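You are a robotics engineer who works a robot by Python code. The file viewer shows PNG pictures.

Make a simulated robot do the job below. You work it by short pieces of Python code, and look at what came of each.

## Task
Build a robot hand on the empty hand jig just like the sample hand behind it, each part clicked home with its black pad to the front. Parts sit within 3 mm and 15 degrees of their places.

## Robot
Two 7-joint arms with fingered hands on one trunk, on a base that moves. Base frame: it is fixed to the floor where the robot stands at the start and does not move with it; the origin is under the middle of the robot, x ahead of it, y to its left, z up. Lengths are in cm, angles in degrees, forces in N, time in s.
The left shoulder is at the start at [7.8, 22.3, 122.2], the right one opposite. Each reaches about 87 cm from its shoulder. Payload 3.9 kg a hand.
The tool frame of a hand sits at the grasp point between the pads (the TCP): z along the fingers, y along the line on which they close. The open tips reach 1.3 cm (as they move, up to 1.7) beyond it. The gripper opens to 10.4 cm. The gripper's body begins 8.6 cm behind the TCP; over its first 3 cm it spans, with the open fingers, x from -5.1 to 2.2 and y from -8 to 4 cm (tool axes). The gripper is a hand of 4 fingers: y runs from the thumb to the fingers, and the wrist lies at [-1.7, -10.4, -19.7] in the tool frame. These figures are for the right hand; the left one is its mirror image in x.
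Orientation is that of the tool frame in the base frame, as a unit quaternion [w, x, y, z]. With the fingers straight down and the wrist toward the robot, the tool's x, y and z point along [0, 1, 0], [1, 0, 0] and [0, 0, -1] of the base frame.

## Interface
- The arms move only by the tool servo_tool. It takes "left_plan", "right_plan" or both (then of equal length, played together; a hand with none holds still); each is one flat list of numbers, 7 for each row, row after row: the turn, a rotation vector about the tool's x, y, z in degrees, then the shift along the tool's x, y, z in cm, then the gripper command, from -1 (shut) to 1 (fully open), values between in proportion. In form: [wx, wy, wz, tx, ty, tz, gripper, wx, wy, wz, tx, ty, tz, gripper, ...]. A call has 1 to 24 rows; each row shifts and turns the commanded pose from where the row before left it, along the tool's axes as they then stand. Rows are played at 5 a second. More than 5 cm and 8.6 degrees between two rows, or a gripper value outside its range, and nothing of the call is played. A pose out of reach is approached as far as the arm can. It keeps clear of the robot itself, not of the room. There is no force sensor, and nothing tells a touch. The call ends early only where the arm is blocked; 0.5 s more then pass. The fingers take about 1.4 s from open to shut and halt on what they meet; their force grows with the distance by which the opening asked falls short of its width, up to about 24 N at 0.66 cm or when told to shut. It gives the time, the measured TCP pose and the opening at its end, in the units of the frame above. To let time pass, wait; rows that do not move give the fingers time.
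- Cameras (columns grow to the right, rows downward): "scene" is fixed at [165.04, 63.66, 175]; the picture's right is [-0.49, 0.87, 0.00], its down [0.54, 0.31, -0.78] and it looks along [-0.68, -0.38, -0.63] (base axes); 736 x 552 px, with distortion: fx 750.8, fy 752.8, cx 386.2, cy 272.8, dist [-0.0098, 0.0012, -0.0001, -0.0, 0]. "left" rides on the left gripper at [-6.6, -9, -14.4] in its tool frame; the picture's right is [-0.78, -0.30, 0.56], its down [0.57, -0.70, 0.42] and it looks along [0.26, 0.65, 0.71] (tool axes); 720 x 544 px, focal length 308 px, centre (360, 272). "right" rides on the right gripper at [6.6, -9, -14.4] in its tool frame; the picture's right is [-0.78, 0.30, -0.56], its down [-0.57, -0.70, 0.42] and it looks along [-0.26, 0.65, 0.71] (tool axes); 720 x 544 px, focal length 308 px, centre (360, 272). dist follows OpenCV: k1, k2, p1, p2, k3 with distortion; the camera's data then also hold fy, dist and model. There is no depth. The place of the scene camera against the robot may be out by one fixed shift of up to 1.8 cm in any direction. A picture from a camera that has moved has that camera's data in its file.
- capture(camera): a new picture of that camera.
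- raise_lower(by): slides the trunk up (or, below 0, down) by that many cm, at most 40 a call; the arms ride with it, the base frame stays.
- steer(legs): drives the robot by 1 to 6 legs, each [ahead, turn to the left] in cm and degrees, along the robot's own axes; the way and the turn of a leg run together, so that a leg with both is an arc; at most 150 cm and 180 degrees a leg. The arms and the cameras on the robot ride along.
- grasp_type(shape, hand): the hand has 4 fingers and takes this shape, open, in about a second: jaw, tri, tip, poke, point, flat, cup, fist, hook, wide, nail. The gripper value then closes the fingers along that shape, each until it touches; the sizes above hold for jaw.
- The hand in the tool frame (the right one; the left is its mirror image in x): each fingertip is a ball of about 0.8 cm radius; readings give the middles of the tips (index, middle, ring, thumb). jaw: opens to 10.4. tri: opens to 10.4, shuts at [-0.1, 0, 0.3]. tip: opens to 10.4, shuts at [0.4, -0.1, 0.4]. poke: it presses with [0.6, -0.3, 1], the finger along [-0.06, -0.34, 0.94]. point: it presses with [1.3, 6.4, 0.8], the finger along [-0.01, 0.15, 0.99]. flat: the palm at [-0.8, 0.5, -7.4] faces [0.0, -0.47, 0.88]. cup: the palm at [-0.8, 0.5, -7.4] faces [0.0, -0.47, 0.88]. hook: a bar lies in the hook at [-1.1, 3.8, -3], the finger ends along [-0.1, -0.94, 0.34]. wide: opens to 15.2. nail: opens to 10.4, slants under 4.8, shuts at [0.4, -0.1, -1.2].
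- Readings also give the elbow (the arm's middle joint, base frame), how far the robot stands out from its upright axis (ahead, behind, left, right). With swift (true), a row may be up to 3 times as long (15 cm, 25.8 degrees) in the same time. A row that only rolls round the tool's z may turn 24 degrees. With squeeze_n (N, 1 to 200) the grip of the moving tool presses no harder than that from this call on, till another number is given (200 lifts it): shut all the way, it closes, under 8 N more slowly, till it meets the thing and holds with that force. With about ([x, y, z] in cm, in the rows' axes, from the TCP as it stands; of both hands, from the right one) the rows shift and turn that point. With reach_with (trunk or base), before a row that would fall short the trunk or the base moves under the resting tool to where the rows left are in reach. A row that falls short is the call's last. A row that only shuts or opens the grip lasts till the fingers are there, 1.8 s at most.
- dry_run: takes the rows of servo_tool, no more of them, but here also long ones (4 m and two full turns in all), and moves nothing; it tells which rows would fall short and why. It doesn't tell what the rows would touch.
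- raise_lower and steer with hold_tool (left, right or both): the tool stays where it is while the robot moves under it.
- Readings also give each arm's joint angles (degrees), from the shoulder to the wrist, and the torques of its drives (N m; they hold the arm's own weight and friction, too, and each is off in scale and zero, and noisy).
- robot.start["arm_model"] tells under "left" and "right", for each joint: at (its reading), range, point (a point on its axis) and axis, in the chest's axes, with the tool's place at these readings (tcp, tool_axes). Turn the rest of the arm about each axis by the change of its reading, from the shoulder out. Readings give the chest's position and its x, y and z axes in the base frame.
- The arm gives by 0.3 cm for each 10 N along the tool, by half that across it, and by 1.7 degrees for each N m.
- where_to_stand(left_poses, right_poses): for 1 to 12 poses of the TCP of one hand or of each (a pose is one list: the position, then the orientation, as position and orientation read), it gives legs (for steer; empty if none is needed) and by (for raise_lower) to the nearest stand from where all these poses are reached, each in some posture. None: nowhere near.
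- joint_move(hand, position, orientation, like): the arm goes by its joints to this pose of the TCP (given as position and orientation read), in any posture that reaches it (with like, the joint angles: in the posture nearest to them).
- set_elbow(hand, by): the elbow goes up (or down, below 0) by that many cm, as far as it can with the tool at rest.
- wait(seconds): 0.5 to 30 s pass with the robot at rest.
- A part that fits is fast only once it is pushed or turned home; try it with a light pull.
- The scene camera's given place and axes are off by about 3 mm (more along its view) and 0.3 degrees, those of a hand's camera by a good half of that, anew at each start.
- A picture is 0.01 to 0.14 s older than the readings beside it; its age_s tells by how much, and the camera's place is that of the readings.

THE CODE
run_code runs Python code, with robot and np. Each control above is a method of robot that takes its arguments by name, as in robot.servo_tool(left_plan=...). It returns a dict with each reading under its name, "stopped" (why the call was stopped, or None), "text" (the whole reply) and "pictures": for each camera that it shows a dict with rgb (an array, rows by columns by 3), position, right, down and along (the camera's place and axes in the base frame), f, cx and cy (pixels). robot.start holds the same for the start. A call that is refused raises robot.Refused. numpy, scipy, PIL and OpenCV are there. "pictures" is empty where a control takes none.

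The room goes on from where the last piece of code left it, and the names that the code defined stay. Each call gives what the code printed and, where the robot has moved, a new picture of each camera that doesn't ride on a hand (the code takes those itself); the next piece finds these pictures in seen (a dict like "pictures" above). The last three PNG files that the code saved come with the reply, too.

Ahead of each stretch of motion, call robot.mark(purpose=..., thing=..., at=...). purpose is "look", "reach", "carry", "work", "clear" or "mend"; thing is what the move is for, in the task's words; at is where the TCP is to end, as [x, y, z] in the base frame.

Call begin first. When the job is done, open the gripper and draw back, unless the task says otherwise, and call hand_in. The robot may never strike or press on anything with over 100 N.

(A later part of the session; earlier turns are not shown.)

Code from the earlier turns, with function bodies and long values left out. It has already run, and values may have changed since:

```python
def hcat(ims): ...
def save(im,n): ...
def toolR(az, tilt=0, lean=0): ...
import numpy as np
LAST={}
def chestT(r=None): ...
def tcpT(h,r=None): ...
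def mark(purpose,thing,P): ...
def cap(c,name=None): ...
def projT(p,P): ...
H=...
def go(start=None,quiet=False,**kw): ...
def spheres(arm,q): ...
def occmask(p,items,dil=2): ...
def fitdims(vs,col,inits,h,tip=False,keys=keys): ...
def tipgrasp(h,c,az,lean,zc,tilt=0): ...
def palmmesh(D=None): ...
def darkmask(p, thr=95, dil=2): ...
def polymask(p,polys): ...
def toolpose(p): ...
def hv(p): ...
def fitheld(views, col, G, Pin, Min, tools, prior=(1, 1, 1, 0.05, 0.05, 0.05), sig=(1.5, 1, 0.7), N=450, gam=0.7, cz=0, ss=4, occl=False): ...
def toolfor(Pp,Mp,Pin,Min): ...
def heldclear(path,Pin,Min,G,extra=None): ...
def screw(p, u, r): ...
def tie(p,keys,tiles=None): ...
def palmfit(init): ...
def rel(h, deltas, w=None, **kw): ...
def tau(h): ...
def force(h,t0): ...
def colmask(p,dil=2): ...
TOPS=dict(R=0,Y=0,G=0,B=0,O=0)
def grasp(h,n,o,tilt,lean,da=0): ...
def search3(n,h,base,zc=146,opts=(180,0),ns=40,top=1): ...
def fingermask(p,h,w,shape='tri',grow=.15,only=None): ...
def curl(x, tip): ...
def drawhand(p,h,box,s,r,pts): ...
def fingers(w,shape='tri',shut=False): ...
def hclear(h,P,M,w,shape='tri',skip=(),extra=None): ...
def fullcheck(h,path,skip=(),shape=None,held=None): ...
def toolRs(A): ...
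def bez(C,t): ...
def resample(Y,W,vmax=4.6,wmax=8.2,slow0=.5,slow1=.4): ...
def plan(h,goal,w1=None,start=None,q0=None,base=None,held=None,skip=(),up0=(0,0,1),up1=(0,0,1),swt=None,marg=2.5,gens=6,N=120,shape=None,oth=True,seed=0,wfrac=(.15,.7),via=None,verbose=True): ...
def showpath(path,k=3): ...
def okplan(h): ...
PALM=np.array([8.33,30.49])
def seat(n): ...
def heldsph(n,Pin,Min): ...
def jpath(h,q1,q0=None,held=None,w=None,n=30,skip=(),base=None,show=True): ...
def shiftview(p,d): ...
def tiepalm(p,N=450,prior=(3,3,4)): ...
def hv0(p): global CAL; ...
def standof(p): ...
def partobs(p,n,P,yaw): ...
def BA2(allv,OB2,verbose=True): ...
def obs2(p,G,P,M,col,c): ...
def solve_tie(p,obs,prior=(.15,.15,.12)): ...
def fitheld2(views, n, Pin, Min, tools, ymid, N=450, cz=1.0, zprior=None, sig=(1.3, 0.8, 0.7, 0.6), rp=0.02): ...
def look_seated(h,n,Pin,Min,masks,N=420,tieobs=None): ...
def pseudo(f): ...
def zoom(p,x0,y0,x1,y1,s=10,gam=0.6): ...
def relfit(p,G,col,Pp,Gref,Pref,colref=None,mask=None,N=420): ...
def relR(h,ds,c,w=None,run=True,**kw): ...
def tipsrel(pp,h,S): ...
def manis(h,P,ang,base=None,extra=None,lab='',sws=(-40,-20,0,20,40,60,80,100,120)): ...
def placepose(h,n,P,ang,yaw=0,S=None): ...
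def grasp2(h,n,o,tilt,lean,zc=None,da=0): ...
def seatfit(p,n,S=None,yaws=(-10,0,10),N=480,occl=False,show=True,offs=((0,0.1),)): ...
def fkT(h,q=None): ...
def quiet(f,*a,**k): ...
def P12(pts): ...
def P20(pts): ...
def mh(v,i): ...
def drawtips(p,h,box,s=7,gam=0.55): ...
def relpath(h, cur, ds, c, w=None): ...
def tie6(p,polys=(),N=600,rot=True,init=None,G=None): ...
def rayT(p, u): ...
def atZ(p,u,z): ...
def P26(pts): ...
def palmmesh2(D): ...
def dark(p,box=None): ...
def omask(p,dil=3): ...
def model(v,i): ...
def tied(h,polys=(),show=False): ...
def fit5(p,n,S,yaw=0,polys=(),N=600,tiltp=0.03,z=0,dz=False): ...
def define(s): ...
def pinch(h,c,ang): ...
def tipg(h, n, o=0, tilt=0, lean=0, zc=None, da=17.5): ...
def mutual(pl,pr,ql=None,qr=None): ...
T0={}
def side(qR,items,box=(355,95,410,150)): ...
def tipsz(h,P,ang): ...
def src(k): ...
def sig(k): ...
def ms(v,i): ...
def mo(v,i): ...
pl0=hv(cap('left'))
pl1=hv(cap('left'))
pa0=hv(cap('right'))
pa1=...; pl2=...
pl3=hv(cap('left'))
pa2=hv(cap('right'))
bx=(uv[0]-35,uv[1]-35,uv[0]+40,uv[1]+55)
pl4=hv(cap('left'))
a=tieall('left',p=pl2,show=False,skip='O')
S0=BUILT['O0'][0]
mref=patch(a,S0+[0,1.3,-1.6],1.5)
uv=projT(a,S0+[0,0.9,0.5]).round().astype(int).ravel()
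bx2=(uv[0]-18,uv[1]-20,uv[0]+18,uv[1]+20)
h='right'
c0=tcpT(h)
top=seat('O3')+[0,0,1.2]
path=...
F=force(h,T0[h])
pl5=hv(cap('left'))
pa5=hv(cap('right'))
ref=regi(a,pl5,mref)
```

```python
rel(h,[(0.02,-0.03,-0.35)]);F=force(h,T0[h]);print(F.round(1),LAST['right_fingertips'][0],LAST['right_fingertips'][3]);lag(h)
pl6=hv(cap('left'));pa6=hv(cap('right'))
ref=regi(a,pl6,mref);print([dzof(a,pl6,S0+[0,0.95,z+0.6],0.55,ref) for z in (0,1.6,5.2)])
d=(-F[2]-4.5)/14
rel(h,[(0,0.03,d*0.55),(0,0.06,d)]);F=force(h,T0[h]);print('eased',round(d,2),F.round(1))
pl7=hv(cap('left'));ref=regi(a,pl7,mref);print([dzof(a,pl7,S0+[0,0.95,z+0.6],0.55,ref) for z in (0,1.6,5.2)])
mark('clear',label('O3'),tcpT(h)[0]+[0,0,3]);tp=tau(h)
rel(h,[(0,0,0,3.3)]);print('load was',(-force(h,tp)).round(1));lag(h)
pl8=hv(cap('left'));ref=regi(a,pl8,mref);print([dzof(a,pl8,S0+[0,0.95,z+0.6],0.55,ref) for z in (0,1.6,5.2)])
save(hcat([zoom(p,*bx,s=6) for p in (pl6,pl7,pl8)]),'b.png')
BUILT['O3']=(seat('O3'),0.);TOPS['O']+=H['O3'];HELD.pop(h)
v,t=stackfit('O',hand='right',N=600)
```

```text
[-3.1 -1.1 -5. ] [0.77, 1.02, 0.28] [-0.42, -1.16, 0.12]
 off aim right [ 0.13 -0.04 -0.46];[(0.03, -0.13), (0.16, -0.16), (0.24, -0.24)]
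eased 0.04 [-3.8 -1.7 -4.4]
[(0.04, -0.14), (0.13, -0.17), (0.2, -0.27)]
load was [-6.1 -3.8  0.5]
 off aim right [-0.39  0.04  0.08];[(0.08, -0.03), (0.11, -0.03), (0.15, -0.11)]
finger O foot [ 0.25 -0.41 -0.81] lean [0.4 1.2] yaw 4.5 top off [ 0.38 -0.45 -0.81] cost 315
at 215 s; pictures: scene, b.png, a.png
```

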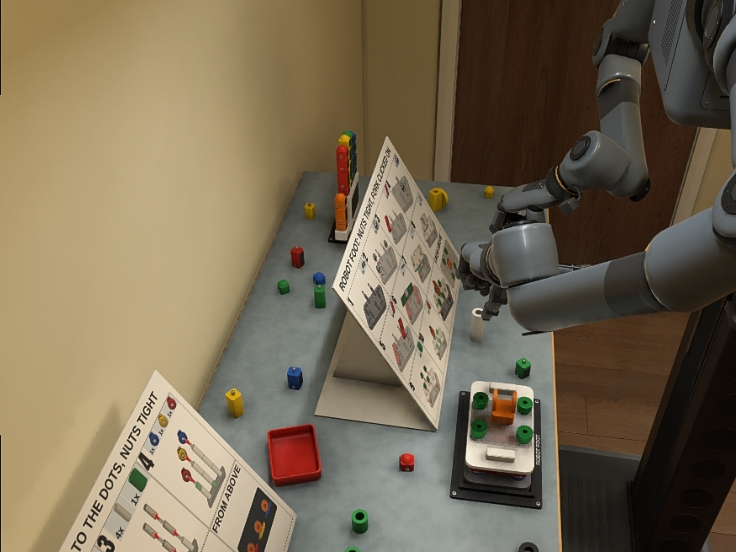

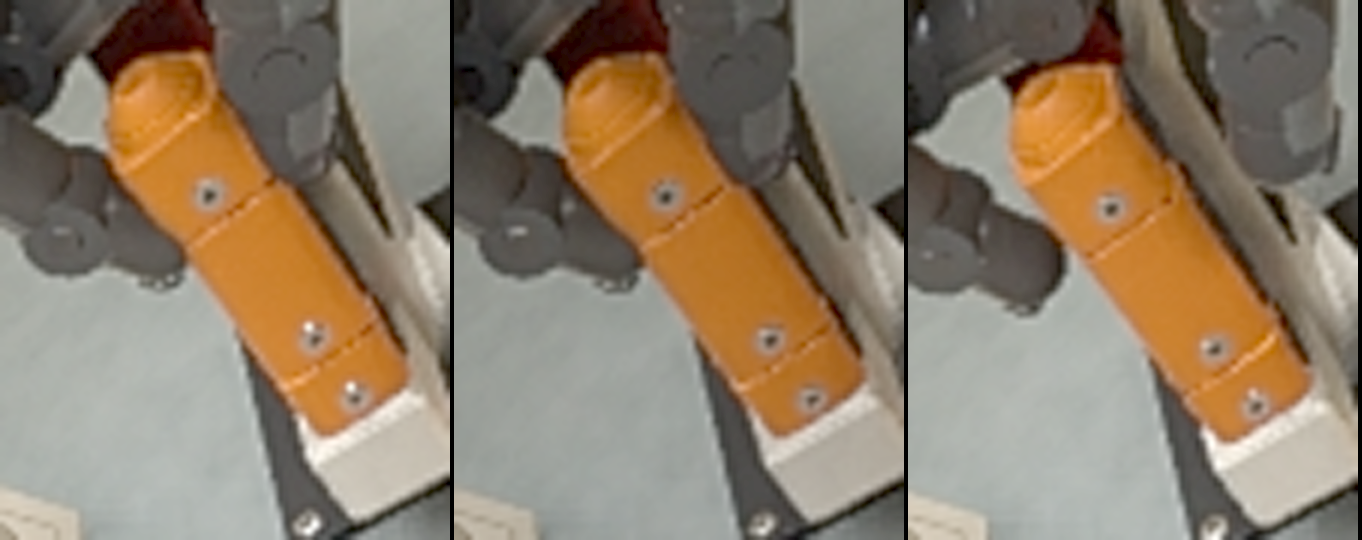

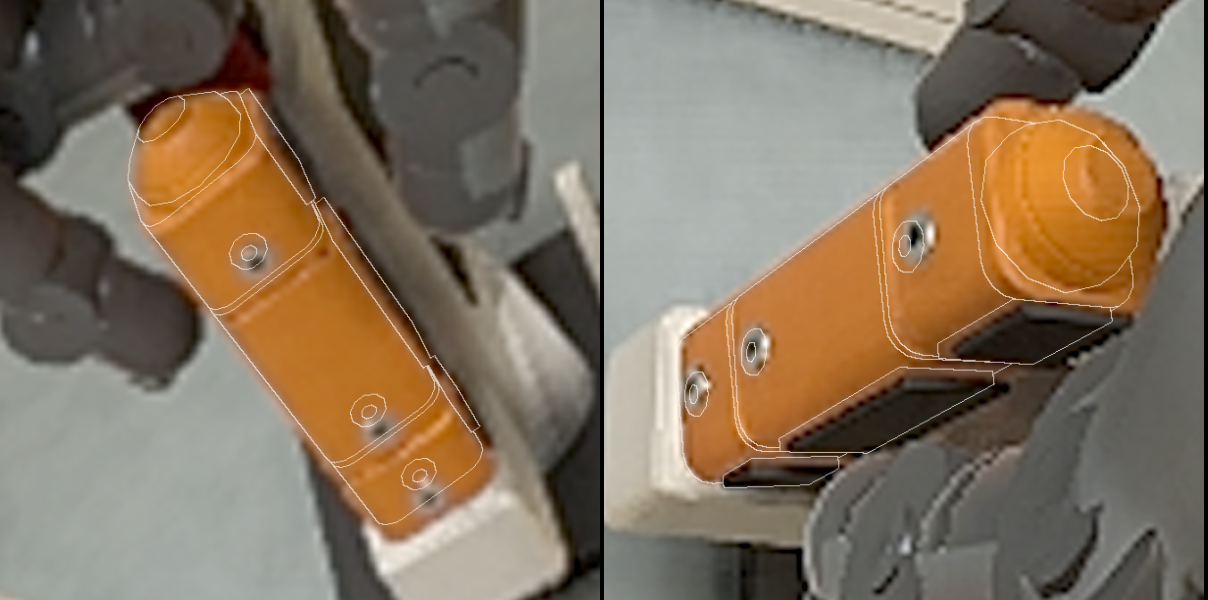

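```python
define('''
def visoff(h,skip=''):
    q=tieall(h,held=HELD.get(h),skip=skip,N=450);return q['tool'][0]-tcpT(h)[0],q
def tipmid(h,off):
    t=tipsT(h)[[0,3]]+off;return t.mean(0),t
''')
h='right';off,q=visoff(h);S=BUILT['O3'][0]
m,t=tipmid(h,off);print(off.round(2),(t-S).round(2))
# where the middle of the tips will be when nearly shut (from the left hand's readings, mirrored)
Mt=tcpT(h)[1];mid_shut=tcpT(h)[0]+off+Mt@np.array([0.36,-0.1,0.38])
d=S+[0,0,H['O3']+0.73+1.0]-mid_shut;print(d.round(2))
print(hclear(h,tcpT(h)[0]+off+d-[0,0,0.9],Mt,0.4,'tip',skip=('O3',)))
mark('mend',label('O3'),tcpT(h)[0]+d)
rel(h,[(d[0]*0.3,d[1]*0.3,1.2,3.3),(d[0]*0.7,d[1]*0.7,2.5,3.0),(d[0],d[1],d[2],2.2),(d[0],d[1],d[2],0.4)])
off,q=visoff(h);m,t=tipmid(h,off);print(LAST['right_gripper_width'],LAST['right_fingertips'],off.round(2),(t-S).round(2))
pl9=hv(cap('left'));ref=regi(a,pl9,mref);print([dzof(a,pl9,S0+[0,0.95,z+0.6],0.55,ref) for z in (0,1.6,5.2)])
bx3=(bx[0]-15,bx[1]-30,bx[2],bx[3])
save(hcat([zoom(pl9,*bx3,s=5),q['tile']]),'a.png')
```

```text
tie [ 0.04  0.08 -0.16] [-0.2 -0.   0.1] sd [0.07 0.12 0.19] {'jfl': [0.1, -0.0], 'O3': [-0.5, 0.1]} tool [ 7.78 37.39 96.  ]
[ 0.04 -0.03 -0.28] [[ 1.93 -0.43 -0.16]
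 [-2.84  0.73 -0.15]]
[ 0.49 -0.14  3.85]
{'table': 12.76858927382744, 'wall': 43.633850842167135, 'card': 11.79090260781957, 'strut': 16.0584601890867, 'card2': 57.7844657351525, 'sample': 27.93756411838116, 'foot': 26.55159686703966, 'tubes': 13.256463858436085, 'rods': 65.21095327986463, 'loose': 10.341235118809195, 'built': 0.17864581512136923}
tie [ 0.04  0.15 -0.09] [-0.2  0.   0. ] sd [0.08 0.12 0.21] {'jfl': [0.1, 0.0], 'O3': [-0.5, -0.1]} tool [ 8.51 37.18 99.42]
0.54 [[0.74, 0.53, 0.16], [-1.17, -0.3, -4.91], [-3.0, -0.65, -5.56], [-0.05, -0.56, 0.13]] [-0.01  0.07 -0.12] [[ 0.96  0.02  3.43]
 [-0.35 -0.27  3.44]]
[(0.07, -0.06), (0.12, -0.07), (0.19, -0.15)]
at 217 s; pictures: scene, a.png
```

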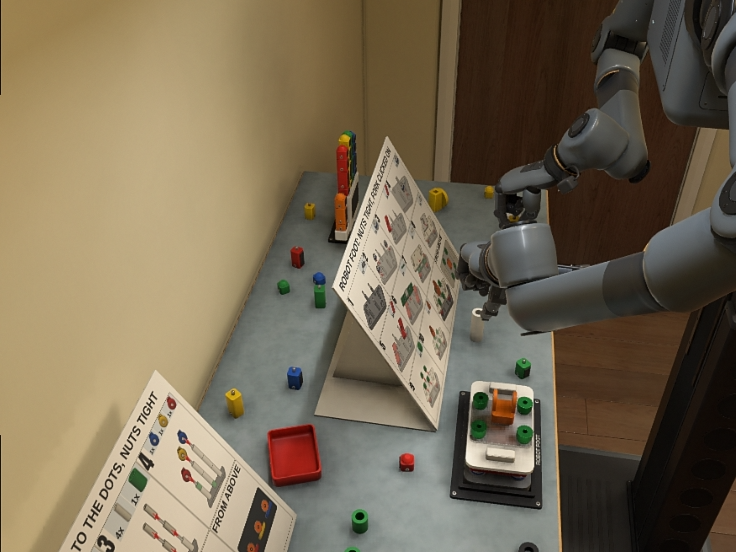

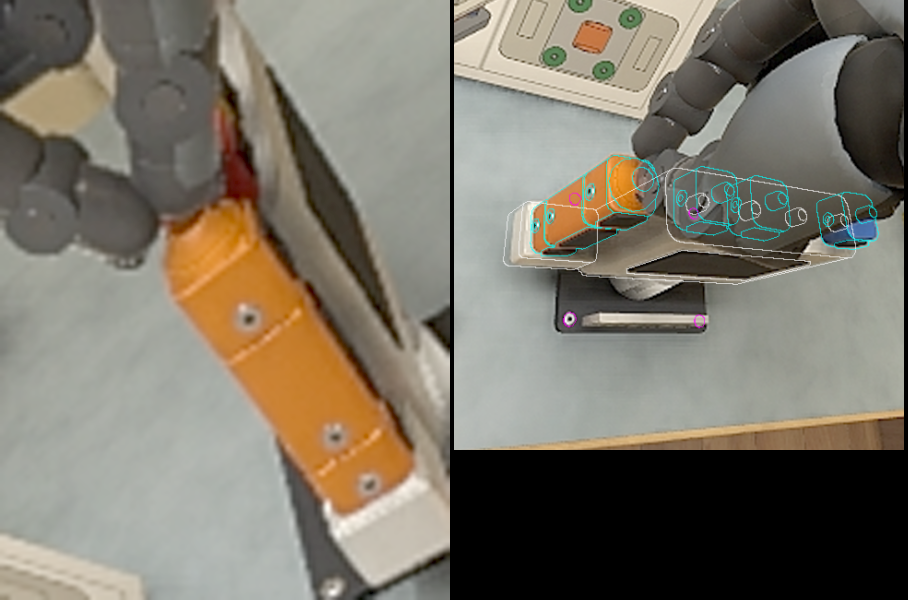

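```python
def Oj(p): 
    ref=regi(a,p,mref);return [dzof(a,p,S0+[0,0.95,z+0.6],0.55,ref) for z in (0,1.6,5.2)]
mark('work',label('O3'),tcpT(h)[0]+[-0.42,0.1,-0.4]);t0=tau(h)
rel(h,[(-0.42,0.12,0.05),(-0.42,0.1,-0.45),(-0.42,0.03,-1.05)]);F=force(h,t0);print(F.round(1),LAST['right_fingertips'][0],LAST['right_fingertips'][3]);lag(h)
pl10=hv(cap('left'));print(Oj(pl10),(tipmid(h,off)[1]-S).round(2))
save(hcat([zoom(p,*bx3,s=5) for p in (pl9,pl10)]),'a.png')
```

```text
[-0.9 -0.8 -6.3] [0.67, 0.96, 0.43] [0.0, -1.09, 0.33]
 off aim right [0.16 0.12 0.61];[(0.07, -0.06), (0.12, -0.09), (0.17, -0.19)] [[ 1.06 -0.06  2.72]
 [-1.08  0.13  2.8 ]]
at 218 s; pictures: scene, a.png
```

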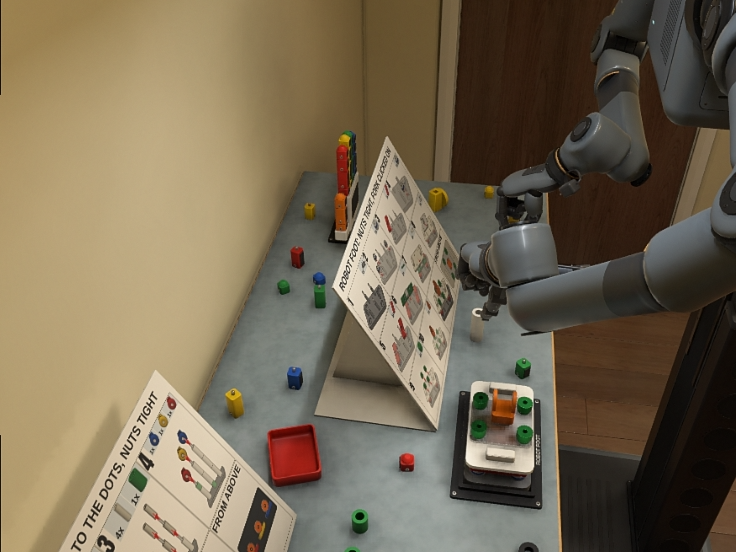

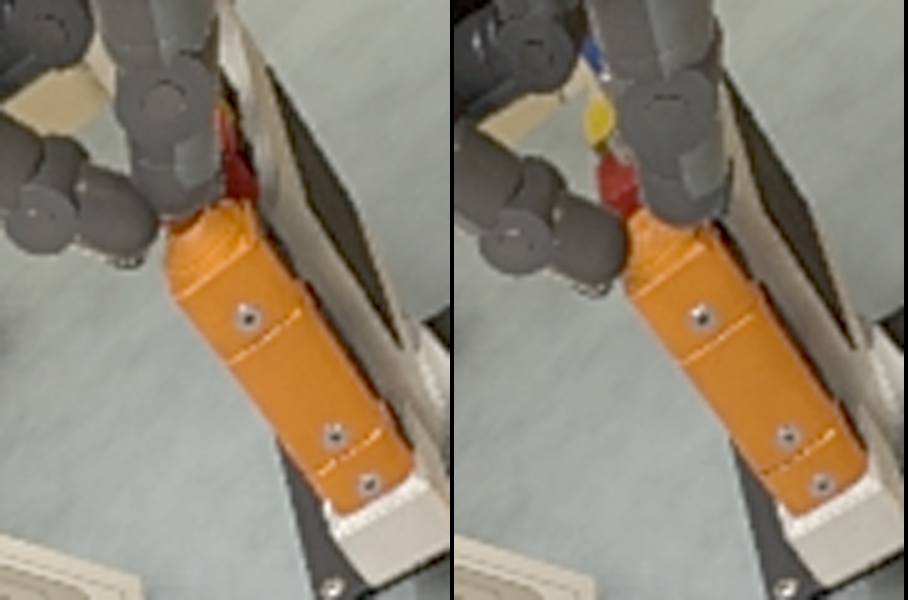

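```python
rel(h,[(0.03,-0.03,-0.3,0),(0.07,-0.07,-0.6,0),(0.1,-0.1,-0.9,0)]);F=force(h,t0);print(F.round(1),LAST['right_fingertips'][0],LAST['right_fingertips'][3]);lag(h)
pl11=hv(cap('left'));print(Oj(pl11),(tipmid(h,off)[1]-S).round(2))
save(hcat([zoom(p,*bx3,s=5) for p in (pl10,pl11)]),'a.png')
```

```text
[ -1.8  -2.2 -19. ] [0.7, 0.68, 0.35] [-0.08, -1.11, 0.31]
 off aim right [0.03 0.19 0.75];[(0.06, 0.03), (0.09, -0.02), (0.09, -0.03)] [[ 0.95  0.17  2.66]
 [-1.    0.16  2.66]]
at 219 s; pictures: scene, a.png
```

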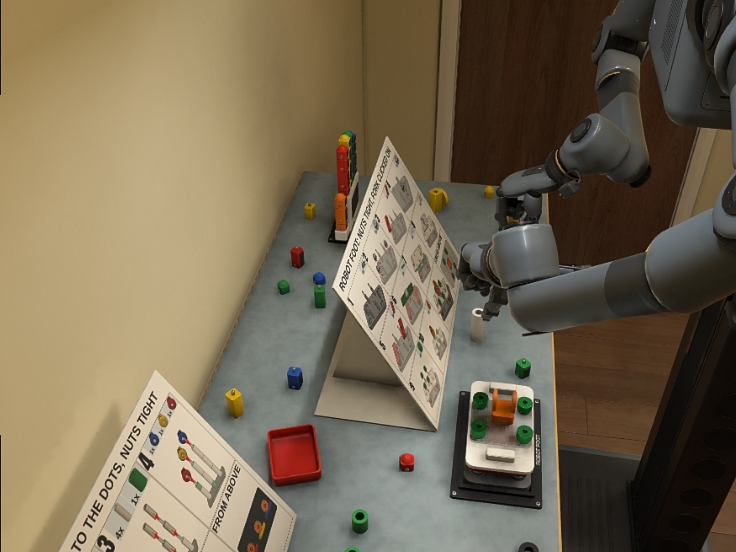

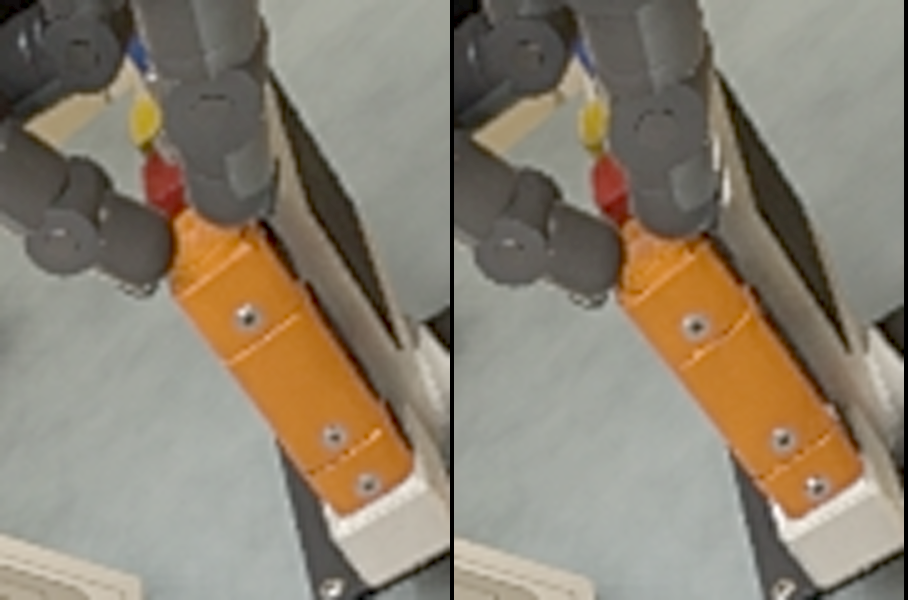

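```python
pa11=hv(cap('right'))
mark('clear',label('O3'),tcpT(h)[0]+[0,0,0.3])
rel(h,[(-0.03,0.05,0.55,0.3),(-0.08,0.1,1.1,1.2),(-0.1,0.12,1.5,3.0)]);print(force(h,t0).round(1),LAST['right_gripper_width']);lag(h)
pl12=hv(cap('left'));pa12=hv(cap('right'));print(Oj(pl12),(tipmid(h,off)[1]-S).round(2))
save(hcat([zoom(p,*bx3,s=5) for p in (pl9,pl11,pl12)]),'a.png')
```

```text
[ 0.3  0.2 -0.3] 2.46
 off aim right [-0.13 -0.21 -1.22];[(0.07, -0.08), (0.11, -0.11), (0.16, -0.22)] [[ 1.89 -0.24  2.89]
 [-2.12  0.58  2.97]]
at 220 s; pictures: scene, a.png
```

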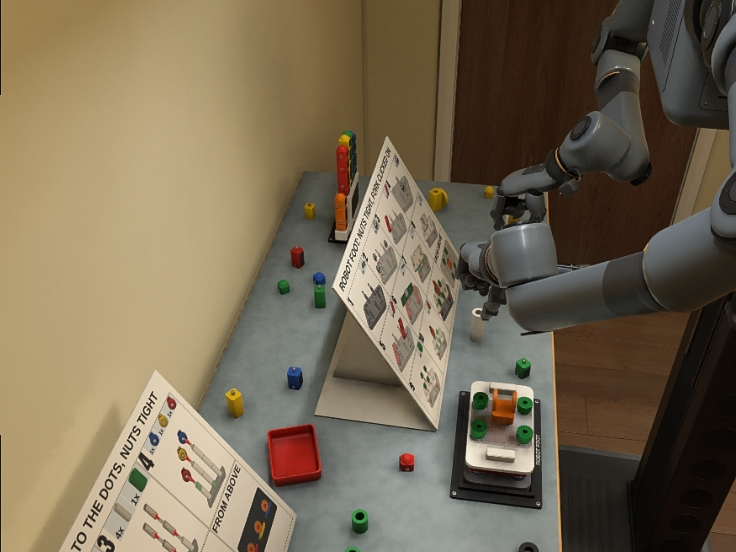

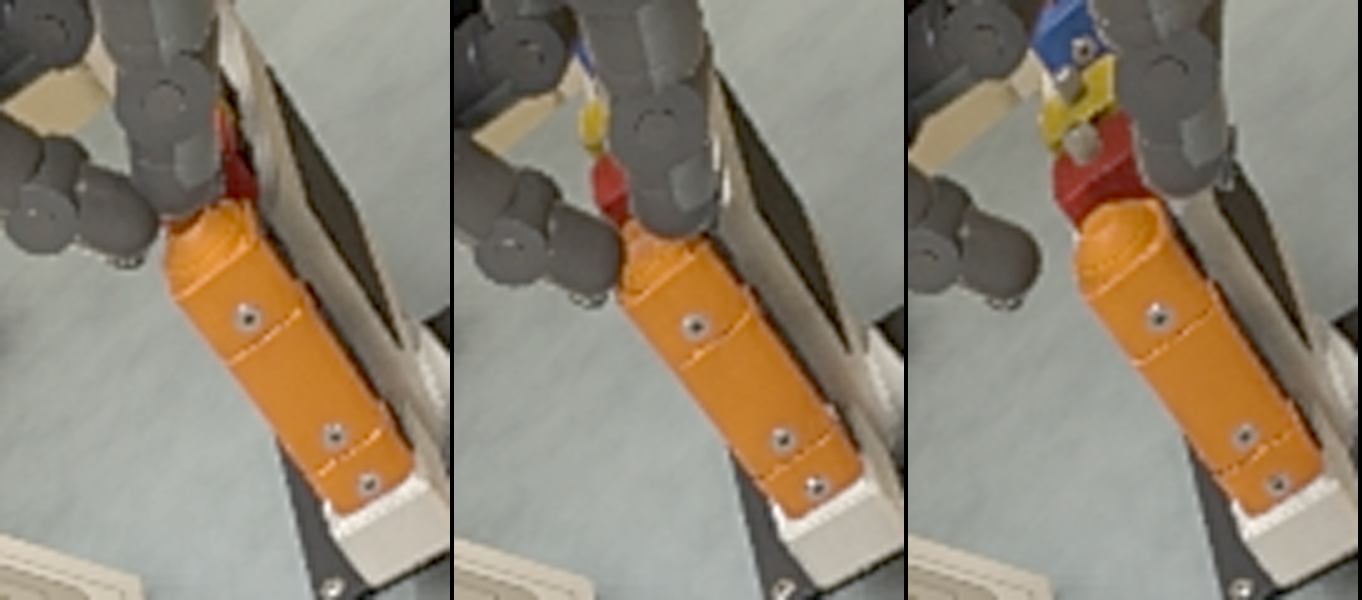

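```python
define('''
def tug(h,n,zc=1.3,sq=7,lift=0.6,w=3.0,skip=''):
    # weak pinch on the mounted part n, then a short lift
    q=tieall(h,skip=skip,N=450);P,M=q['tool'];S=BUILT[n][0];c=S+[-0.07,0,zc];Pg=c-M@np.array([0.35*ARM[h].m,-0.14,0.33]);d=Pg-P
    mark('work',label(n),Pg);k=int(max(2,np.ceil(np.linalg.norm(d)/0.9)))
    rel(h,[(d[0]*min(1,1.6*i/k),d[1]*min(1,1.6*i/k),d[2]*i/k,w) for i in range(1,k+1)]);t0=tau(h)
    rel(h,[(0,0,0,0)],squeeze_n=sq);F1=force(h,t0);t1=tipsT(h)[[0,3]];pics=[{c:hv(cap(c)) for c in ('left','right')}]
    rel(h,[(0,0,lift*0.5),(0,0,lift)]);F2=force(h,t0);t2=tipsT(h)[[0,3]];pics.append({c:hv(cap(c)) for c in ('left','right')})
    print('tug: shut',F1.round(1),'w',LAST[h+'_gripper_width'],'pull',F2.round(1),'tips rose',(t2-t1)[:,2].round(2));return pics
''')
pics=tug('right','O3')
print([Oj(p['left']) for p in pics])
save(hcat([zoom(p['left'],*bx3,s=5) for p in pics]),'a.png')
```

```text
tie [ 0.    0.09 -0.1 ] [-0.2  0.   0. ] sd [0.08 0.12 0.21] {'jfl': [0.1, -0.0], 'O3': [-0.5, 0.0]} tool [ 8.18 37.36 99.11]
tug: shut [0.3 0.3 0.3] w 1.68 pull [0.2 0.1 0.7] tips rose [0.52 0.51]
[[(0.1, -0.0), (0.22, 0.05), (0.24, 0.13)], [(0.59, 0.04), (0.77, 0.01), (0.87, 0.05)]]
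at 223 s; pictures: scene, a.png
```

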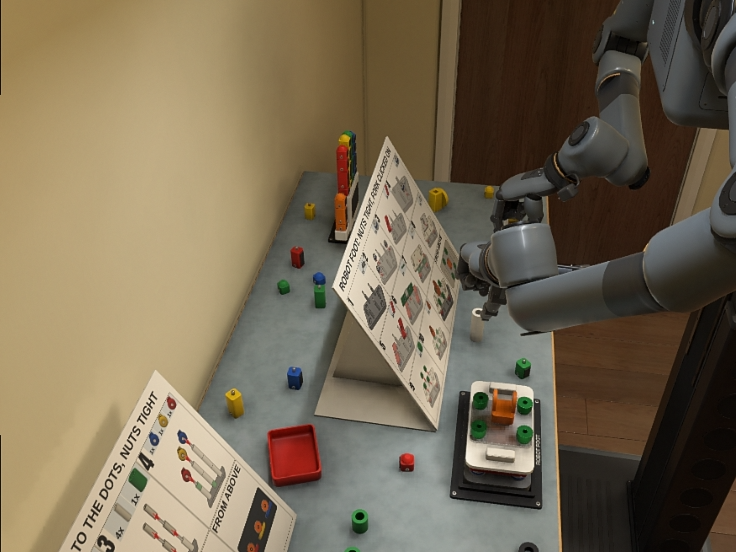

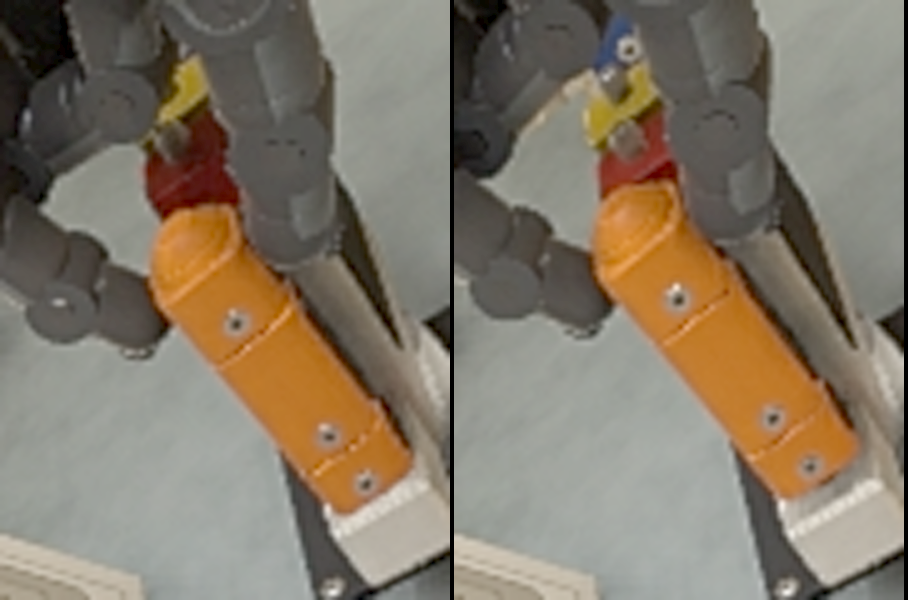

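```python
h='right';mark('mend',label('O0'),tcpT(h)[0]+[0,0,0.5]);t0=tau(h)
rel(h,[(0,0,0.25),(0,0,0.5)])
v,t=stackfit('O',hand='right',z=1.0,N=600)
pl13=hv(cap('left'));save(hcat([zoom(pl13,*bx3,s=7),zoom(hv(cap('right')),250,290,390,400,s=6)]),'b.png')
```

```text
finger O foot [-0.07 -0.08  1.53] lean [-0.9  1.2] yaw 3.1 top off [0.05 0.02 1.53] cost 115
at 224 s; pictures: scene, a.png, b.png
```

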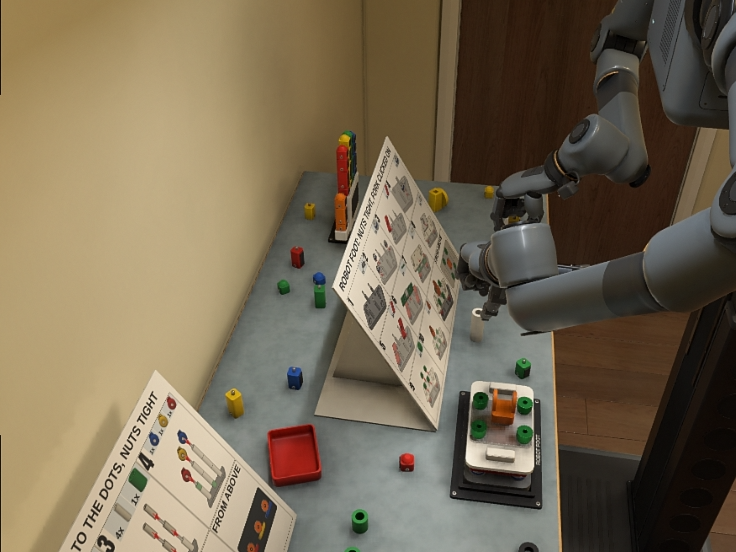

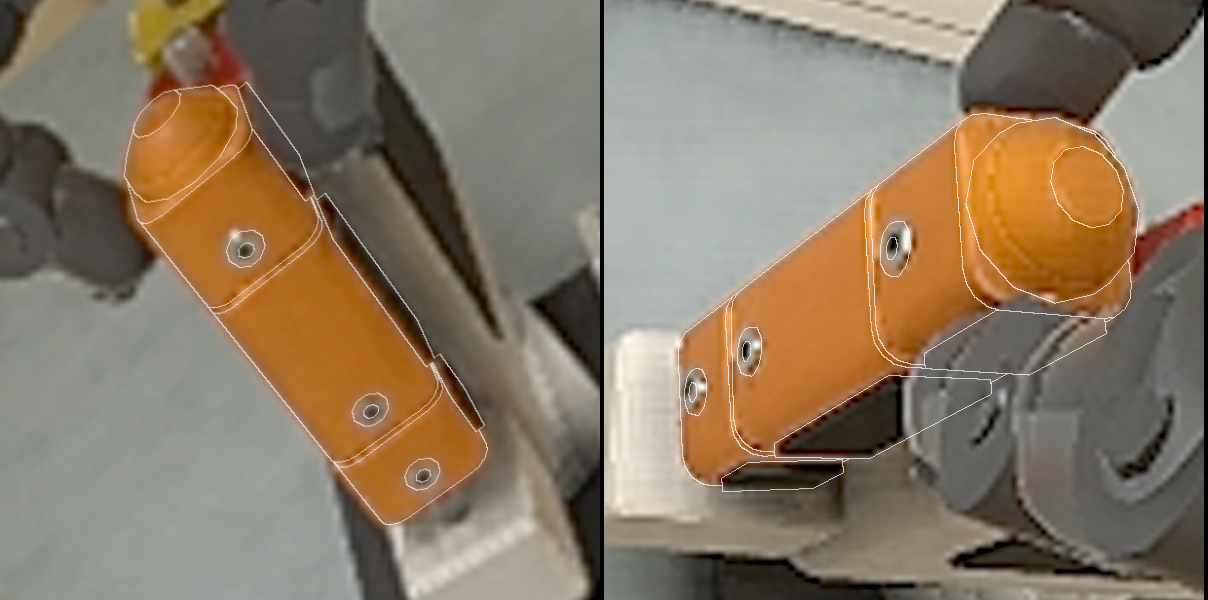

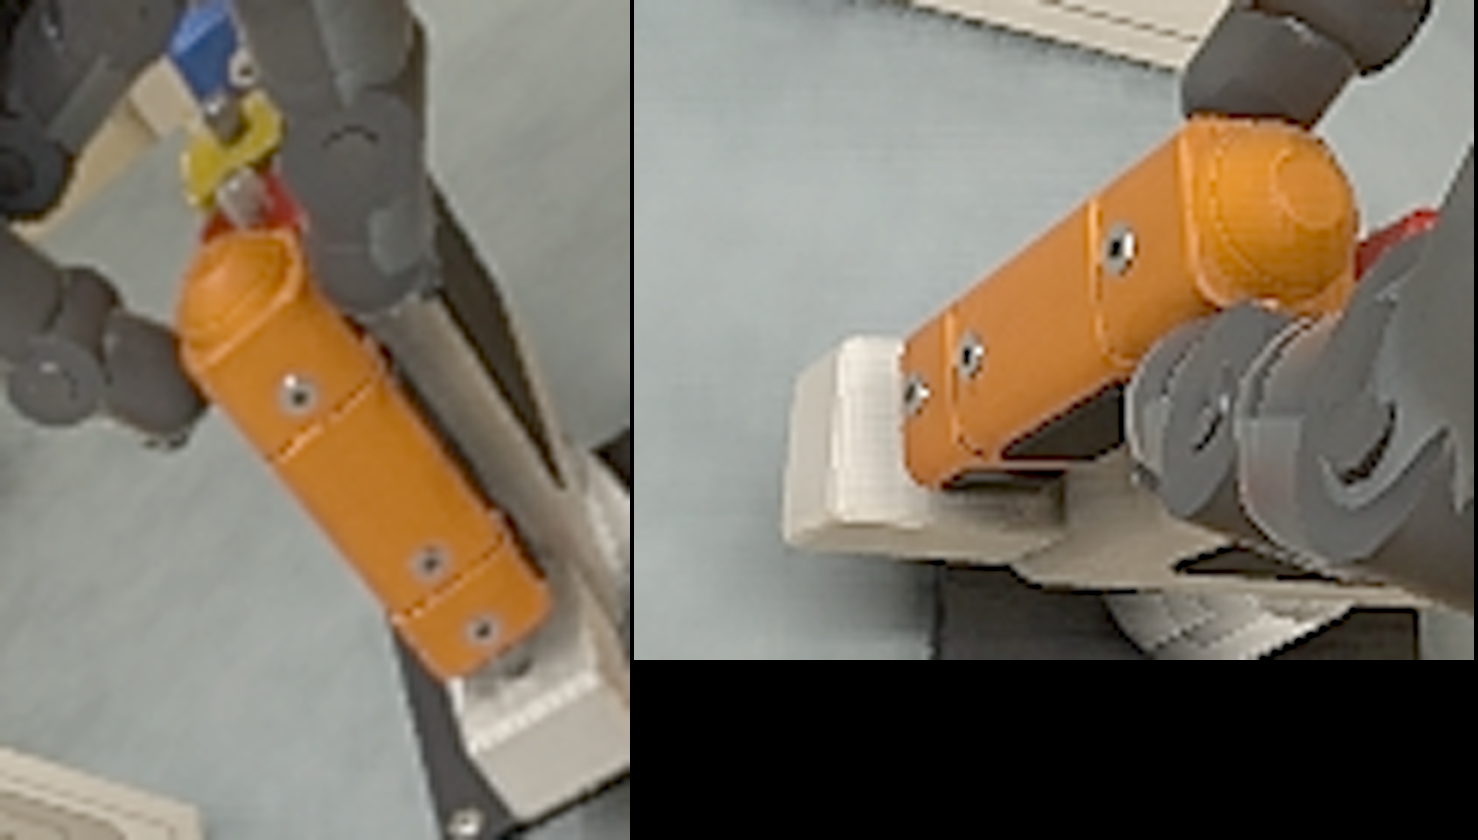

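```python
pa13=hv(cap('right'))
def footT(p): 
    P,M=p['tool'];return P,M
P0,M0=pics[0]['right']['tool'];f=M0.T@(S0+[0,0,0.1]-P0)
for p in (pics[1]['right'],pa13): P,M=p['tool'];print('foot by readings',(P+M@f-S0).round(2))
A0=pics[0]['right'];print('own camera: rivet shift px',[regi(A0,p,patch(A0,S0+[0,0.95,0.7],0.6)).round(2) for p in (pics[1]['right'],pa13)])
def regi2(a,b,mask,R=10):
    A=a['rgb'].astype(np.float32);B=b['rgb'].astype(np.float32);ys,xs=np.nonzero(mask)
    dx,dy=min(((dx,dy) for dx in range(-R,R+1) for dy in range(-R,R+1)),key=lambda d:np.abs(B[ys+d[1],xs+d[0]]-A[ys,xs]).mean())
    bb=dict(b,rgb=np.roll(b['rgb'],(-dy,-dx),(0,1)));return regi(a,bb,mask)+[dx,dy]
# left view against the free stand on the peg (pl12), right view against the weak pinch on the peg
b=tieall('left',p=pl12,show=False,skip='O');ref=regi(b,pl13,patch(b,S0+[0,1.3,-1.6],1.2));X=S0+[0,0.95,0.7]
dL=regi2(b,pl13,patch(b,X,0.55))-ref;JL=np.stack([(projT(b,X+e*0.1)-projT(b,X)).ravel()*10 for e in np.eye(3)],1)
dR=regi2(A0,pa13,patch(A0,X,0.6))-regi2(A0,pa13,patch(A0,S0+[-0.5,1.9,-0.9],1.0));JR=np.stack([(projT(A0,X+e*0.1)-projT(A0,X)).ravel()*10 for e in np.eye(3)],1)
print(dL,dR,np.linalg.lstsq(np.vstack([JL,JR]),np.r_[dL,dR],rcond=None)[:2])
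```

```text
foot by readings [ 0.   -0.05  0.65]
foot by readings [ 0.03 -0.11  1.09]
own camera: rivet shift px [array([-1.22, -0.17]), array([0.46, 0.25])]
[-6.91 -5.75] [ 6.27 -3.05] (array([ 0.05, -0.06,  1.07]), array([5.35]))
at 224 s; pictures: none, as the robot has not moved
```

```python
mark('mend',label('O0'),tcpT(h)[0]+[0,0,-1.1]);T0[h]=tau(h)
rel(h,[(-0.04,0.08,-0.15),(-0.04,0.08,-0.4),(-0.04,0.08,-0.65),(-0.04,0.08,-0.9),(-0.04,0.08,-1.15)]);print(force(h,T0[h]).round(1));lag(h)
pl14=hv(cap('left'));pa14=hv(cap('right'));print(Oj(pl14))
save(hcat([zoom(p,*bx3,s=5) for p in (pl12,pl14)]),'a.png')
```

```text
[-0.7 -0.1 -2.1]
 off aim right [-0.18  0.24  0.22];[(0.09, -0.03), (0.15, -0.02), (0.17, -0.03)]
at 225 s; pictures: scene, a.png
```

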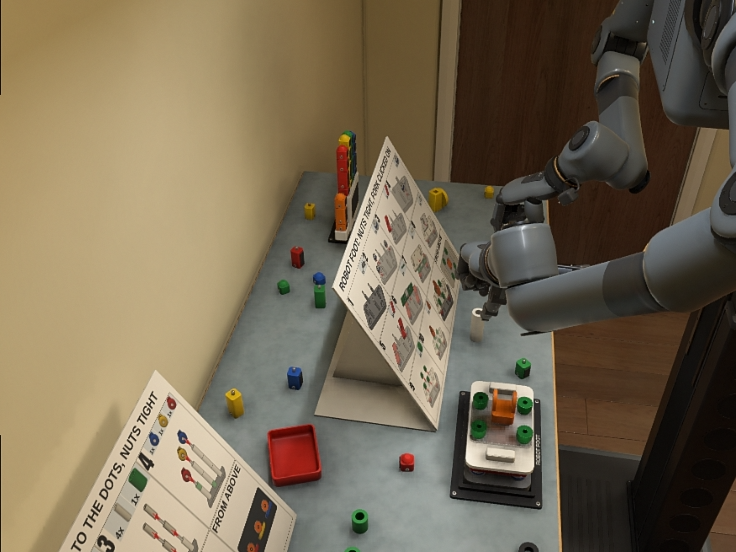

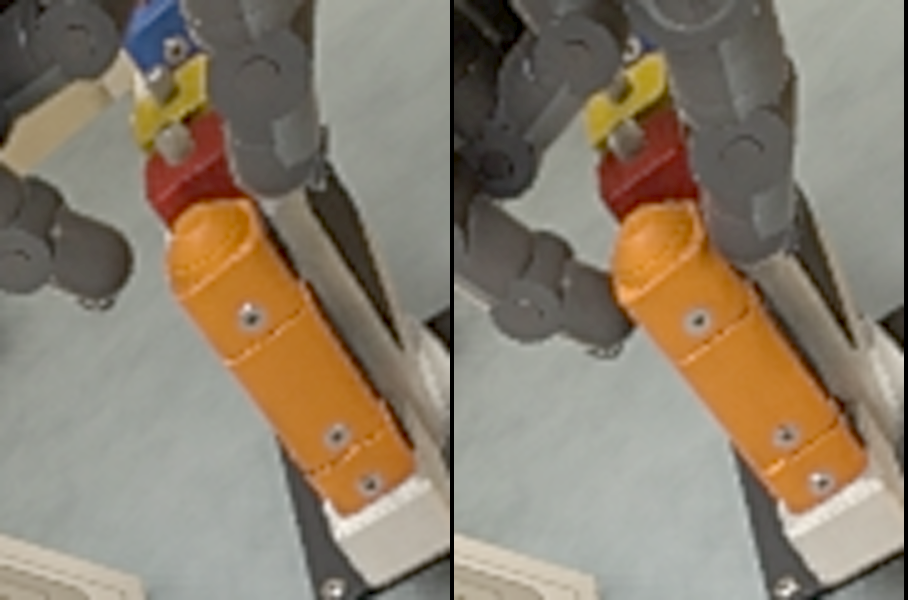

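```python
mark('work',label('O0'),tcpT(h)[0]+[0,0,-0.1])
c0=tcpT(h)[0].copy()
def rep2(lab):
    p=hv(cap('left'));print(lab,'F',force(h,T0[h]).round(1),'tool',(tcpT(h)[0]-c0).round(2),Oj(p),LAST['right_fingertips'][0],LAST['right_fingertips'][3]);return p
rel(h,[(0,0,0,0)],squeeze_n=200);p1=rep2('firm')
rel(h,[(0,-0.08,-0.35),(0,-0.2,-0.7)]);p2=rep2('pressed')
v,t=stackfit('O',hand='right',z=0.1,N=500)
```

```text
firm F [-0.4 -0.6 -2. ] tool [-0.01 -0.03 -0.03] [(0.11, -0.15), (0.19, -0.1), (0.29, -0.11)] [0.71, 1.58, 0.39] [-0.3, -1.43, 0.21]
pressed F [ -0.5  -1.9 -10.4] tool [ 0.01 -0.24 -0.21] [(0.06, -0.1), (0.15, -0.08), (0.23, -0.1)] [0.71, 1.58, 0.39] [-0.19, -1.42, 0.18]
finger O foot [-0.06 -0.04  0.14] lean [1.2 1.1] yaw 5.1 top off [ 0.07 -0.16  0.14] cost 238
at 226 s; pictures: scene, a.png
```

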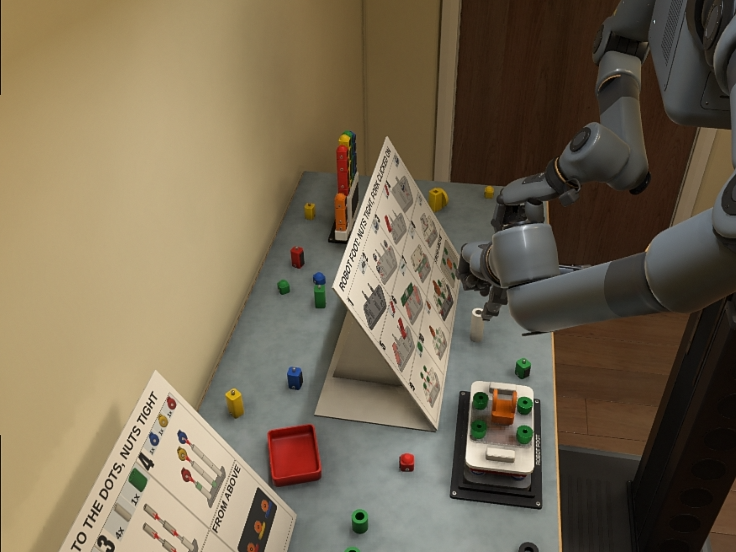

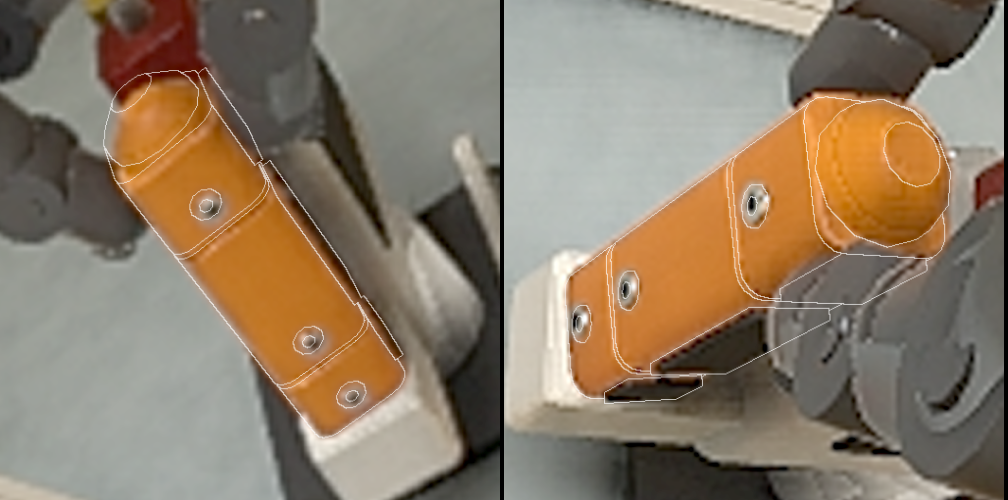

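```python
path=relpath(h,tcpT(h),[(-0.03,0.08,-0.08,(0,0,-2.5)),(-0.06,0.16,-0.18,(0,0,-5.0))],BUILT['O3'][0]+[0,0,1.3],w=0)
go(quiet=True,right=path);p3=rep2('squared')
v,t=stackfit('O',hand='right',z=0.1,N=500)
```

```text
squared F [ -1.2  -1.1 -12.1] tool [ 0.05 -0.05 -0.23] [(0.05, -0.06), (0.09, -0.05), (0.1, -0.07)] [0.71, 1.58, 0.39] [-0.19, -1.42, 0.18]
finger O foot [ 0.12 -0.23 -0.49] lean [2.3 2.9] yaw 6.3 top off [ 0.45 -0.46 -0.5 ] cost 423
at 227 s; pictures: scene, a.png
```

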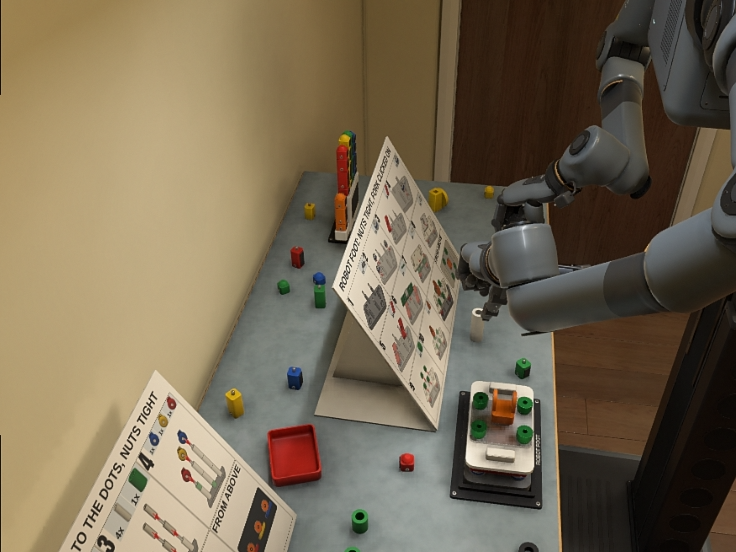

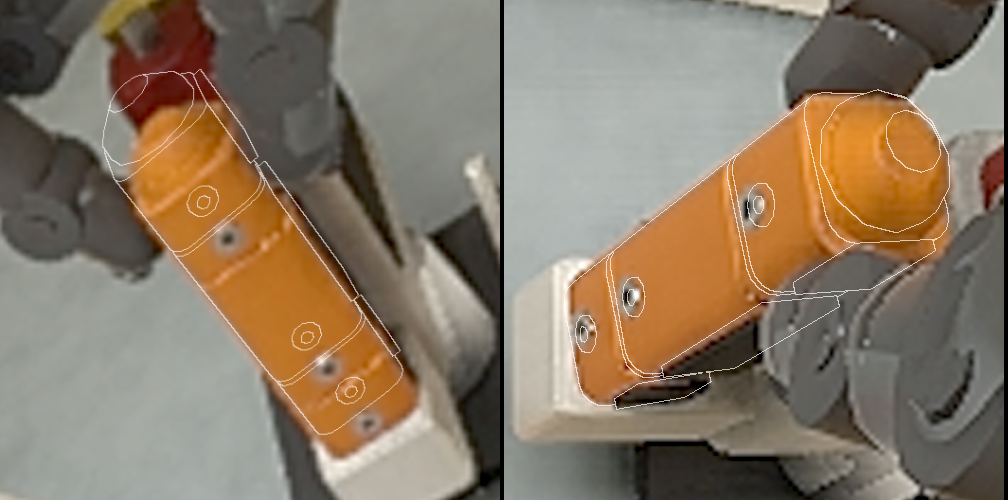

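```python
define('''
def boxd(C,c,hx):
    d=np.abs(C-c)-hx;return np.linalg.norm(np.maximum(d,0),axis=-1)+np.minimum(d.max(-1),0)
def pinchat(h,c,pad,o,tilt,lean,da=19):
    m=ARM[h].m;M=toolR(pad+o,tilt,lean)@Rot.from_euler('z',da*m,degrees=True).as_matrix();ang=angles(M,pad+o)
    return pinch(h,c,ang)[0],ang
''')
cO=S0+[-0.07,0,1.15];base=chestT()
C,r=handsph('left',(np.zeros(3),np.eye(3)),w=1.5);print(np.c_[C,r].round(1).tolist())
for lean in (-45,-35,-25,-15,15,25,35,45):
    for tilt in (-6,):
        P,ang=pinchat('left',cO,0,0,tilt,lean);M=toolR(*ang);out=[]
        for w in (1.5,3.0):
            C,r=handsph('left',(P,M),w=w);far=np.linalg.norm(C-cO,axis=1)>2.7+(w-1.5)/2
            ds=(boxd(C,S0+[-0.07,0,3.9],np.array([1.03,0.92,3.9]))-r)[far].min();dp=(boxd(C,np.r_[PALM,93.3],np.array([1.4,5.0,5.4]))-r).min();dsh=(boxd(C,np.r_[S0[:2],89.5],np.array([1.4,1.3,1.15]))-r).min()
            out.append((round(ds,2),round(dp,2),round(dsh,2)))
        print(lean,tilt,P.round(1),ang.round(0),'wrist',(P+M@[1.7,-10.4,-19.7]).round(0),out)
```

```text
[[-0.7, 1.0, 0.4, 0.8], [-0.8, 1.6, -0.3, 0.8], [-0.8, 2.2, -1.0, 0.9], [-0.9, 2.7, -1.8, 0.9], [-0.9, 3.1, -2.6, 1.0], [-1.0, 3.6, -3.5, 1.0], [-1.0, 3.5, -4.5, 1.0], [-1.1, 3.3, -5.6, 1.1], [-1.1, 3.2, -6.7, 1.1], [-1.2, 3.0, -7.8, 1.2], [1.1, 3.0, -7.8, 1.2], [1.1, 2.7, -6.6, 1.1], [1.1, 2.4, -5.4, 1.1], [1.1, 2.0, -4.2, 1.0], [1.1, 1.7, -3.0, 1.0], [1.1, 1.7, -3.0, 1.0], [1.1, 0.5, -3.6, 1.0], [1.1, -0.7, -4.2, 0.9], [1.1, -0.7, -4.2, 0.9], [1.1, -0.6, -5.1, 0.8], [1.1, -0.4, -5.9, 0.8], [3.2, 3.0, -7.8, 1.2], [3.2, 2.7, -6.7, 1.1], [3.2, 2.4, -5.6, 1.1], [3.2, 2.0, -4.5, 1.0], [3.2, 1.7, -3.4, 1.0], [3.2, 1.7, -3.4, 1.0], [3.2, 0.5, -4.1, 1.0], [3.2, -0.7, -4.7, 0.9], [3.2, -0.7, -4.7, 0.9], [3.2, -0.6, -5.6, 0.8], [3.2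, -0.4, -6.4, 0.8], [0.0, -1.6, 0.3, 0.8], [0.0, -1.9, -0.6, 1.0], [0.0, -2.1, -1.6, 1.0], [0.0, -2.4, -2.6, 1.2], [0.0, -2.8, -3.6, 1.3], [0.0, -3.1, -4.6, 1.4], [0.0, -2.9, -5.9, 1.6], [0.0, -2.7, -7.2, 1.8], [0.0, -2.5, -8.5, 2.0], [-0.9, 2.2, 0.4, 0.8], [1.0, -0.4, -4.7, 0.8], [3.0, -0.7, -5.4, 0.8], [0.0, -2.4, 0.4, 0.8], [-1.2, 3.0, -8.0, 1.6], [-0.5, 1.1, -9.0, 2.0], [0.2, -0.8, -10.0, 2.3], [1.0, -2.6, -11.0, 2.6], [1.7, -4.5, -12.0, 3.0], [3.7, 3.0, -8.0, 1.6], [3.2, 1.1, -9.0, 2.0], [2.7, -0.8, -10.0, 2.3], [2.2, -2.6, -11.0, 2.6], [1.7, -4.5, -12.0, 3.0], [1.7, -4.3, -11.5, 3.4], [1.7, -5.9, -13.6, 3.5], [1.7, -7.4, -15.6, 3.5], [1.7, -9.0, -17.7, 3.6]]
-45 -6 [ 8.3 38.1 91.8] [ 27.  13. -44.] wrist [ -4.  50. 106.] [(np.float64(0.06), np.float64(1.06), np.float64(0.31)), (np.float64(1.0), np.float64(1.06), np.float64(0.43))]
-35 -6 [ 8.3 38.1 91.9] [ 23.   7. -35.] wrist [ -4.  47. 108.] [(np.float64(0.06), np.float64(1.06), np.float64(0.27)), (np.float64(0.94), np.float64(1.05), np.float64(0.46))]
-25 -6 [ 8.3 38.1 91.9] [ 21.   3. -25.] wrist [ -4.  44. 109.] [(np.float64(0.06), np.float64(1.06), np.float64(0.24)), (np.float64(0.87), np.float64(1.05), np.float64(0.5))]
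-15 -6 [ 8.3 38.1 92. ] [ 20.  -1. -16.] wrist [ -4.  41. 110.] [(np.float64(0.06), np.float64(1.09), np.float64(0.2)), (np.float64(0.38), np.float64(1.06), np.float64(0.47))]
15 -6 [ 8.3 37.9 92.2] [ 19. -11.  12.] wrist [ -4.  31. 110.] [(np.float64(-1.35), np.float64(0.14), np.float64(0.12)), (np.float64(-1.04), np.float64(0.14), np.float64(0.34))]
25 -6 [ 8.3 37.8 92.3] [ 20. -14.  22.] wrist [ -4.  28. 108.] [(np.float64(-1.65), np.float64(-0.25), np.float64(0.11)), (np.float64(-1.66), np.float64(-0.25), np.float64(0.31))]
35 -6 [ 8.3 37.7 92.3] [ 22. -18.  31.] wrist [ -4.  26. 106.] [(np.float64(-1.32), np.float64(-0.97), np.float64(0.1)), (np.float64(-1.38), np.float64(-0.97), np.float64(0.29))]
45 -6 [ 8.3 37.7 92.3] [ 25. -23.  40.] wrist [ -4.  23. 104.] [(np.float64(-1.82), np.float64(-1.99), np.float64(0.1)), (np.float64(-1.57), np.float64(-1.99), np.float64(0.28))]
at 227 s; pictures: none, as the robot has not moved
```

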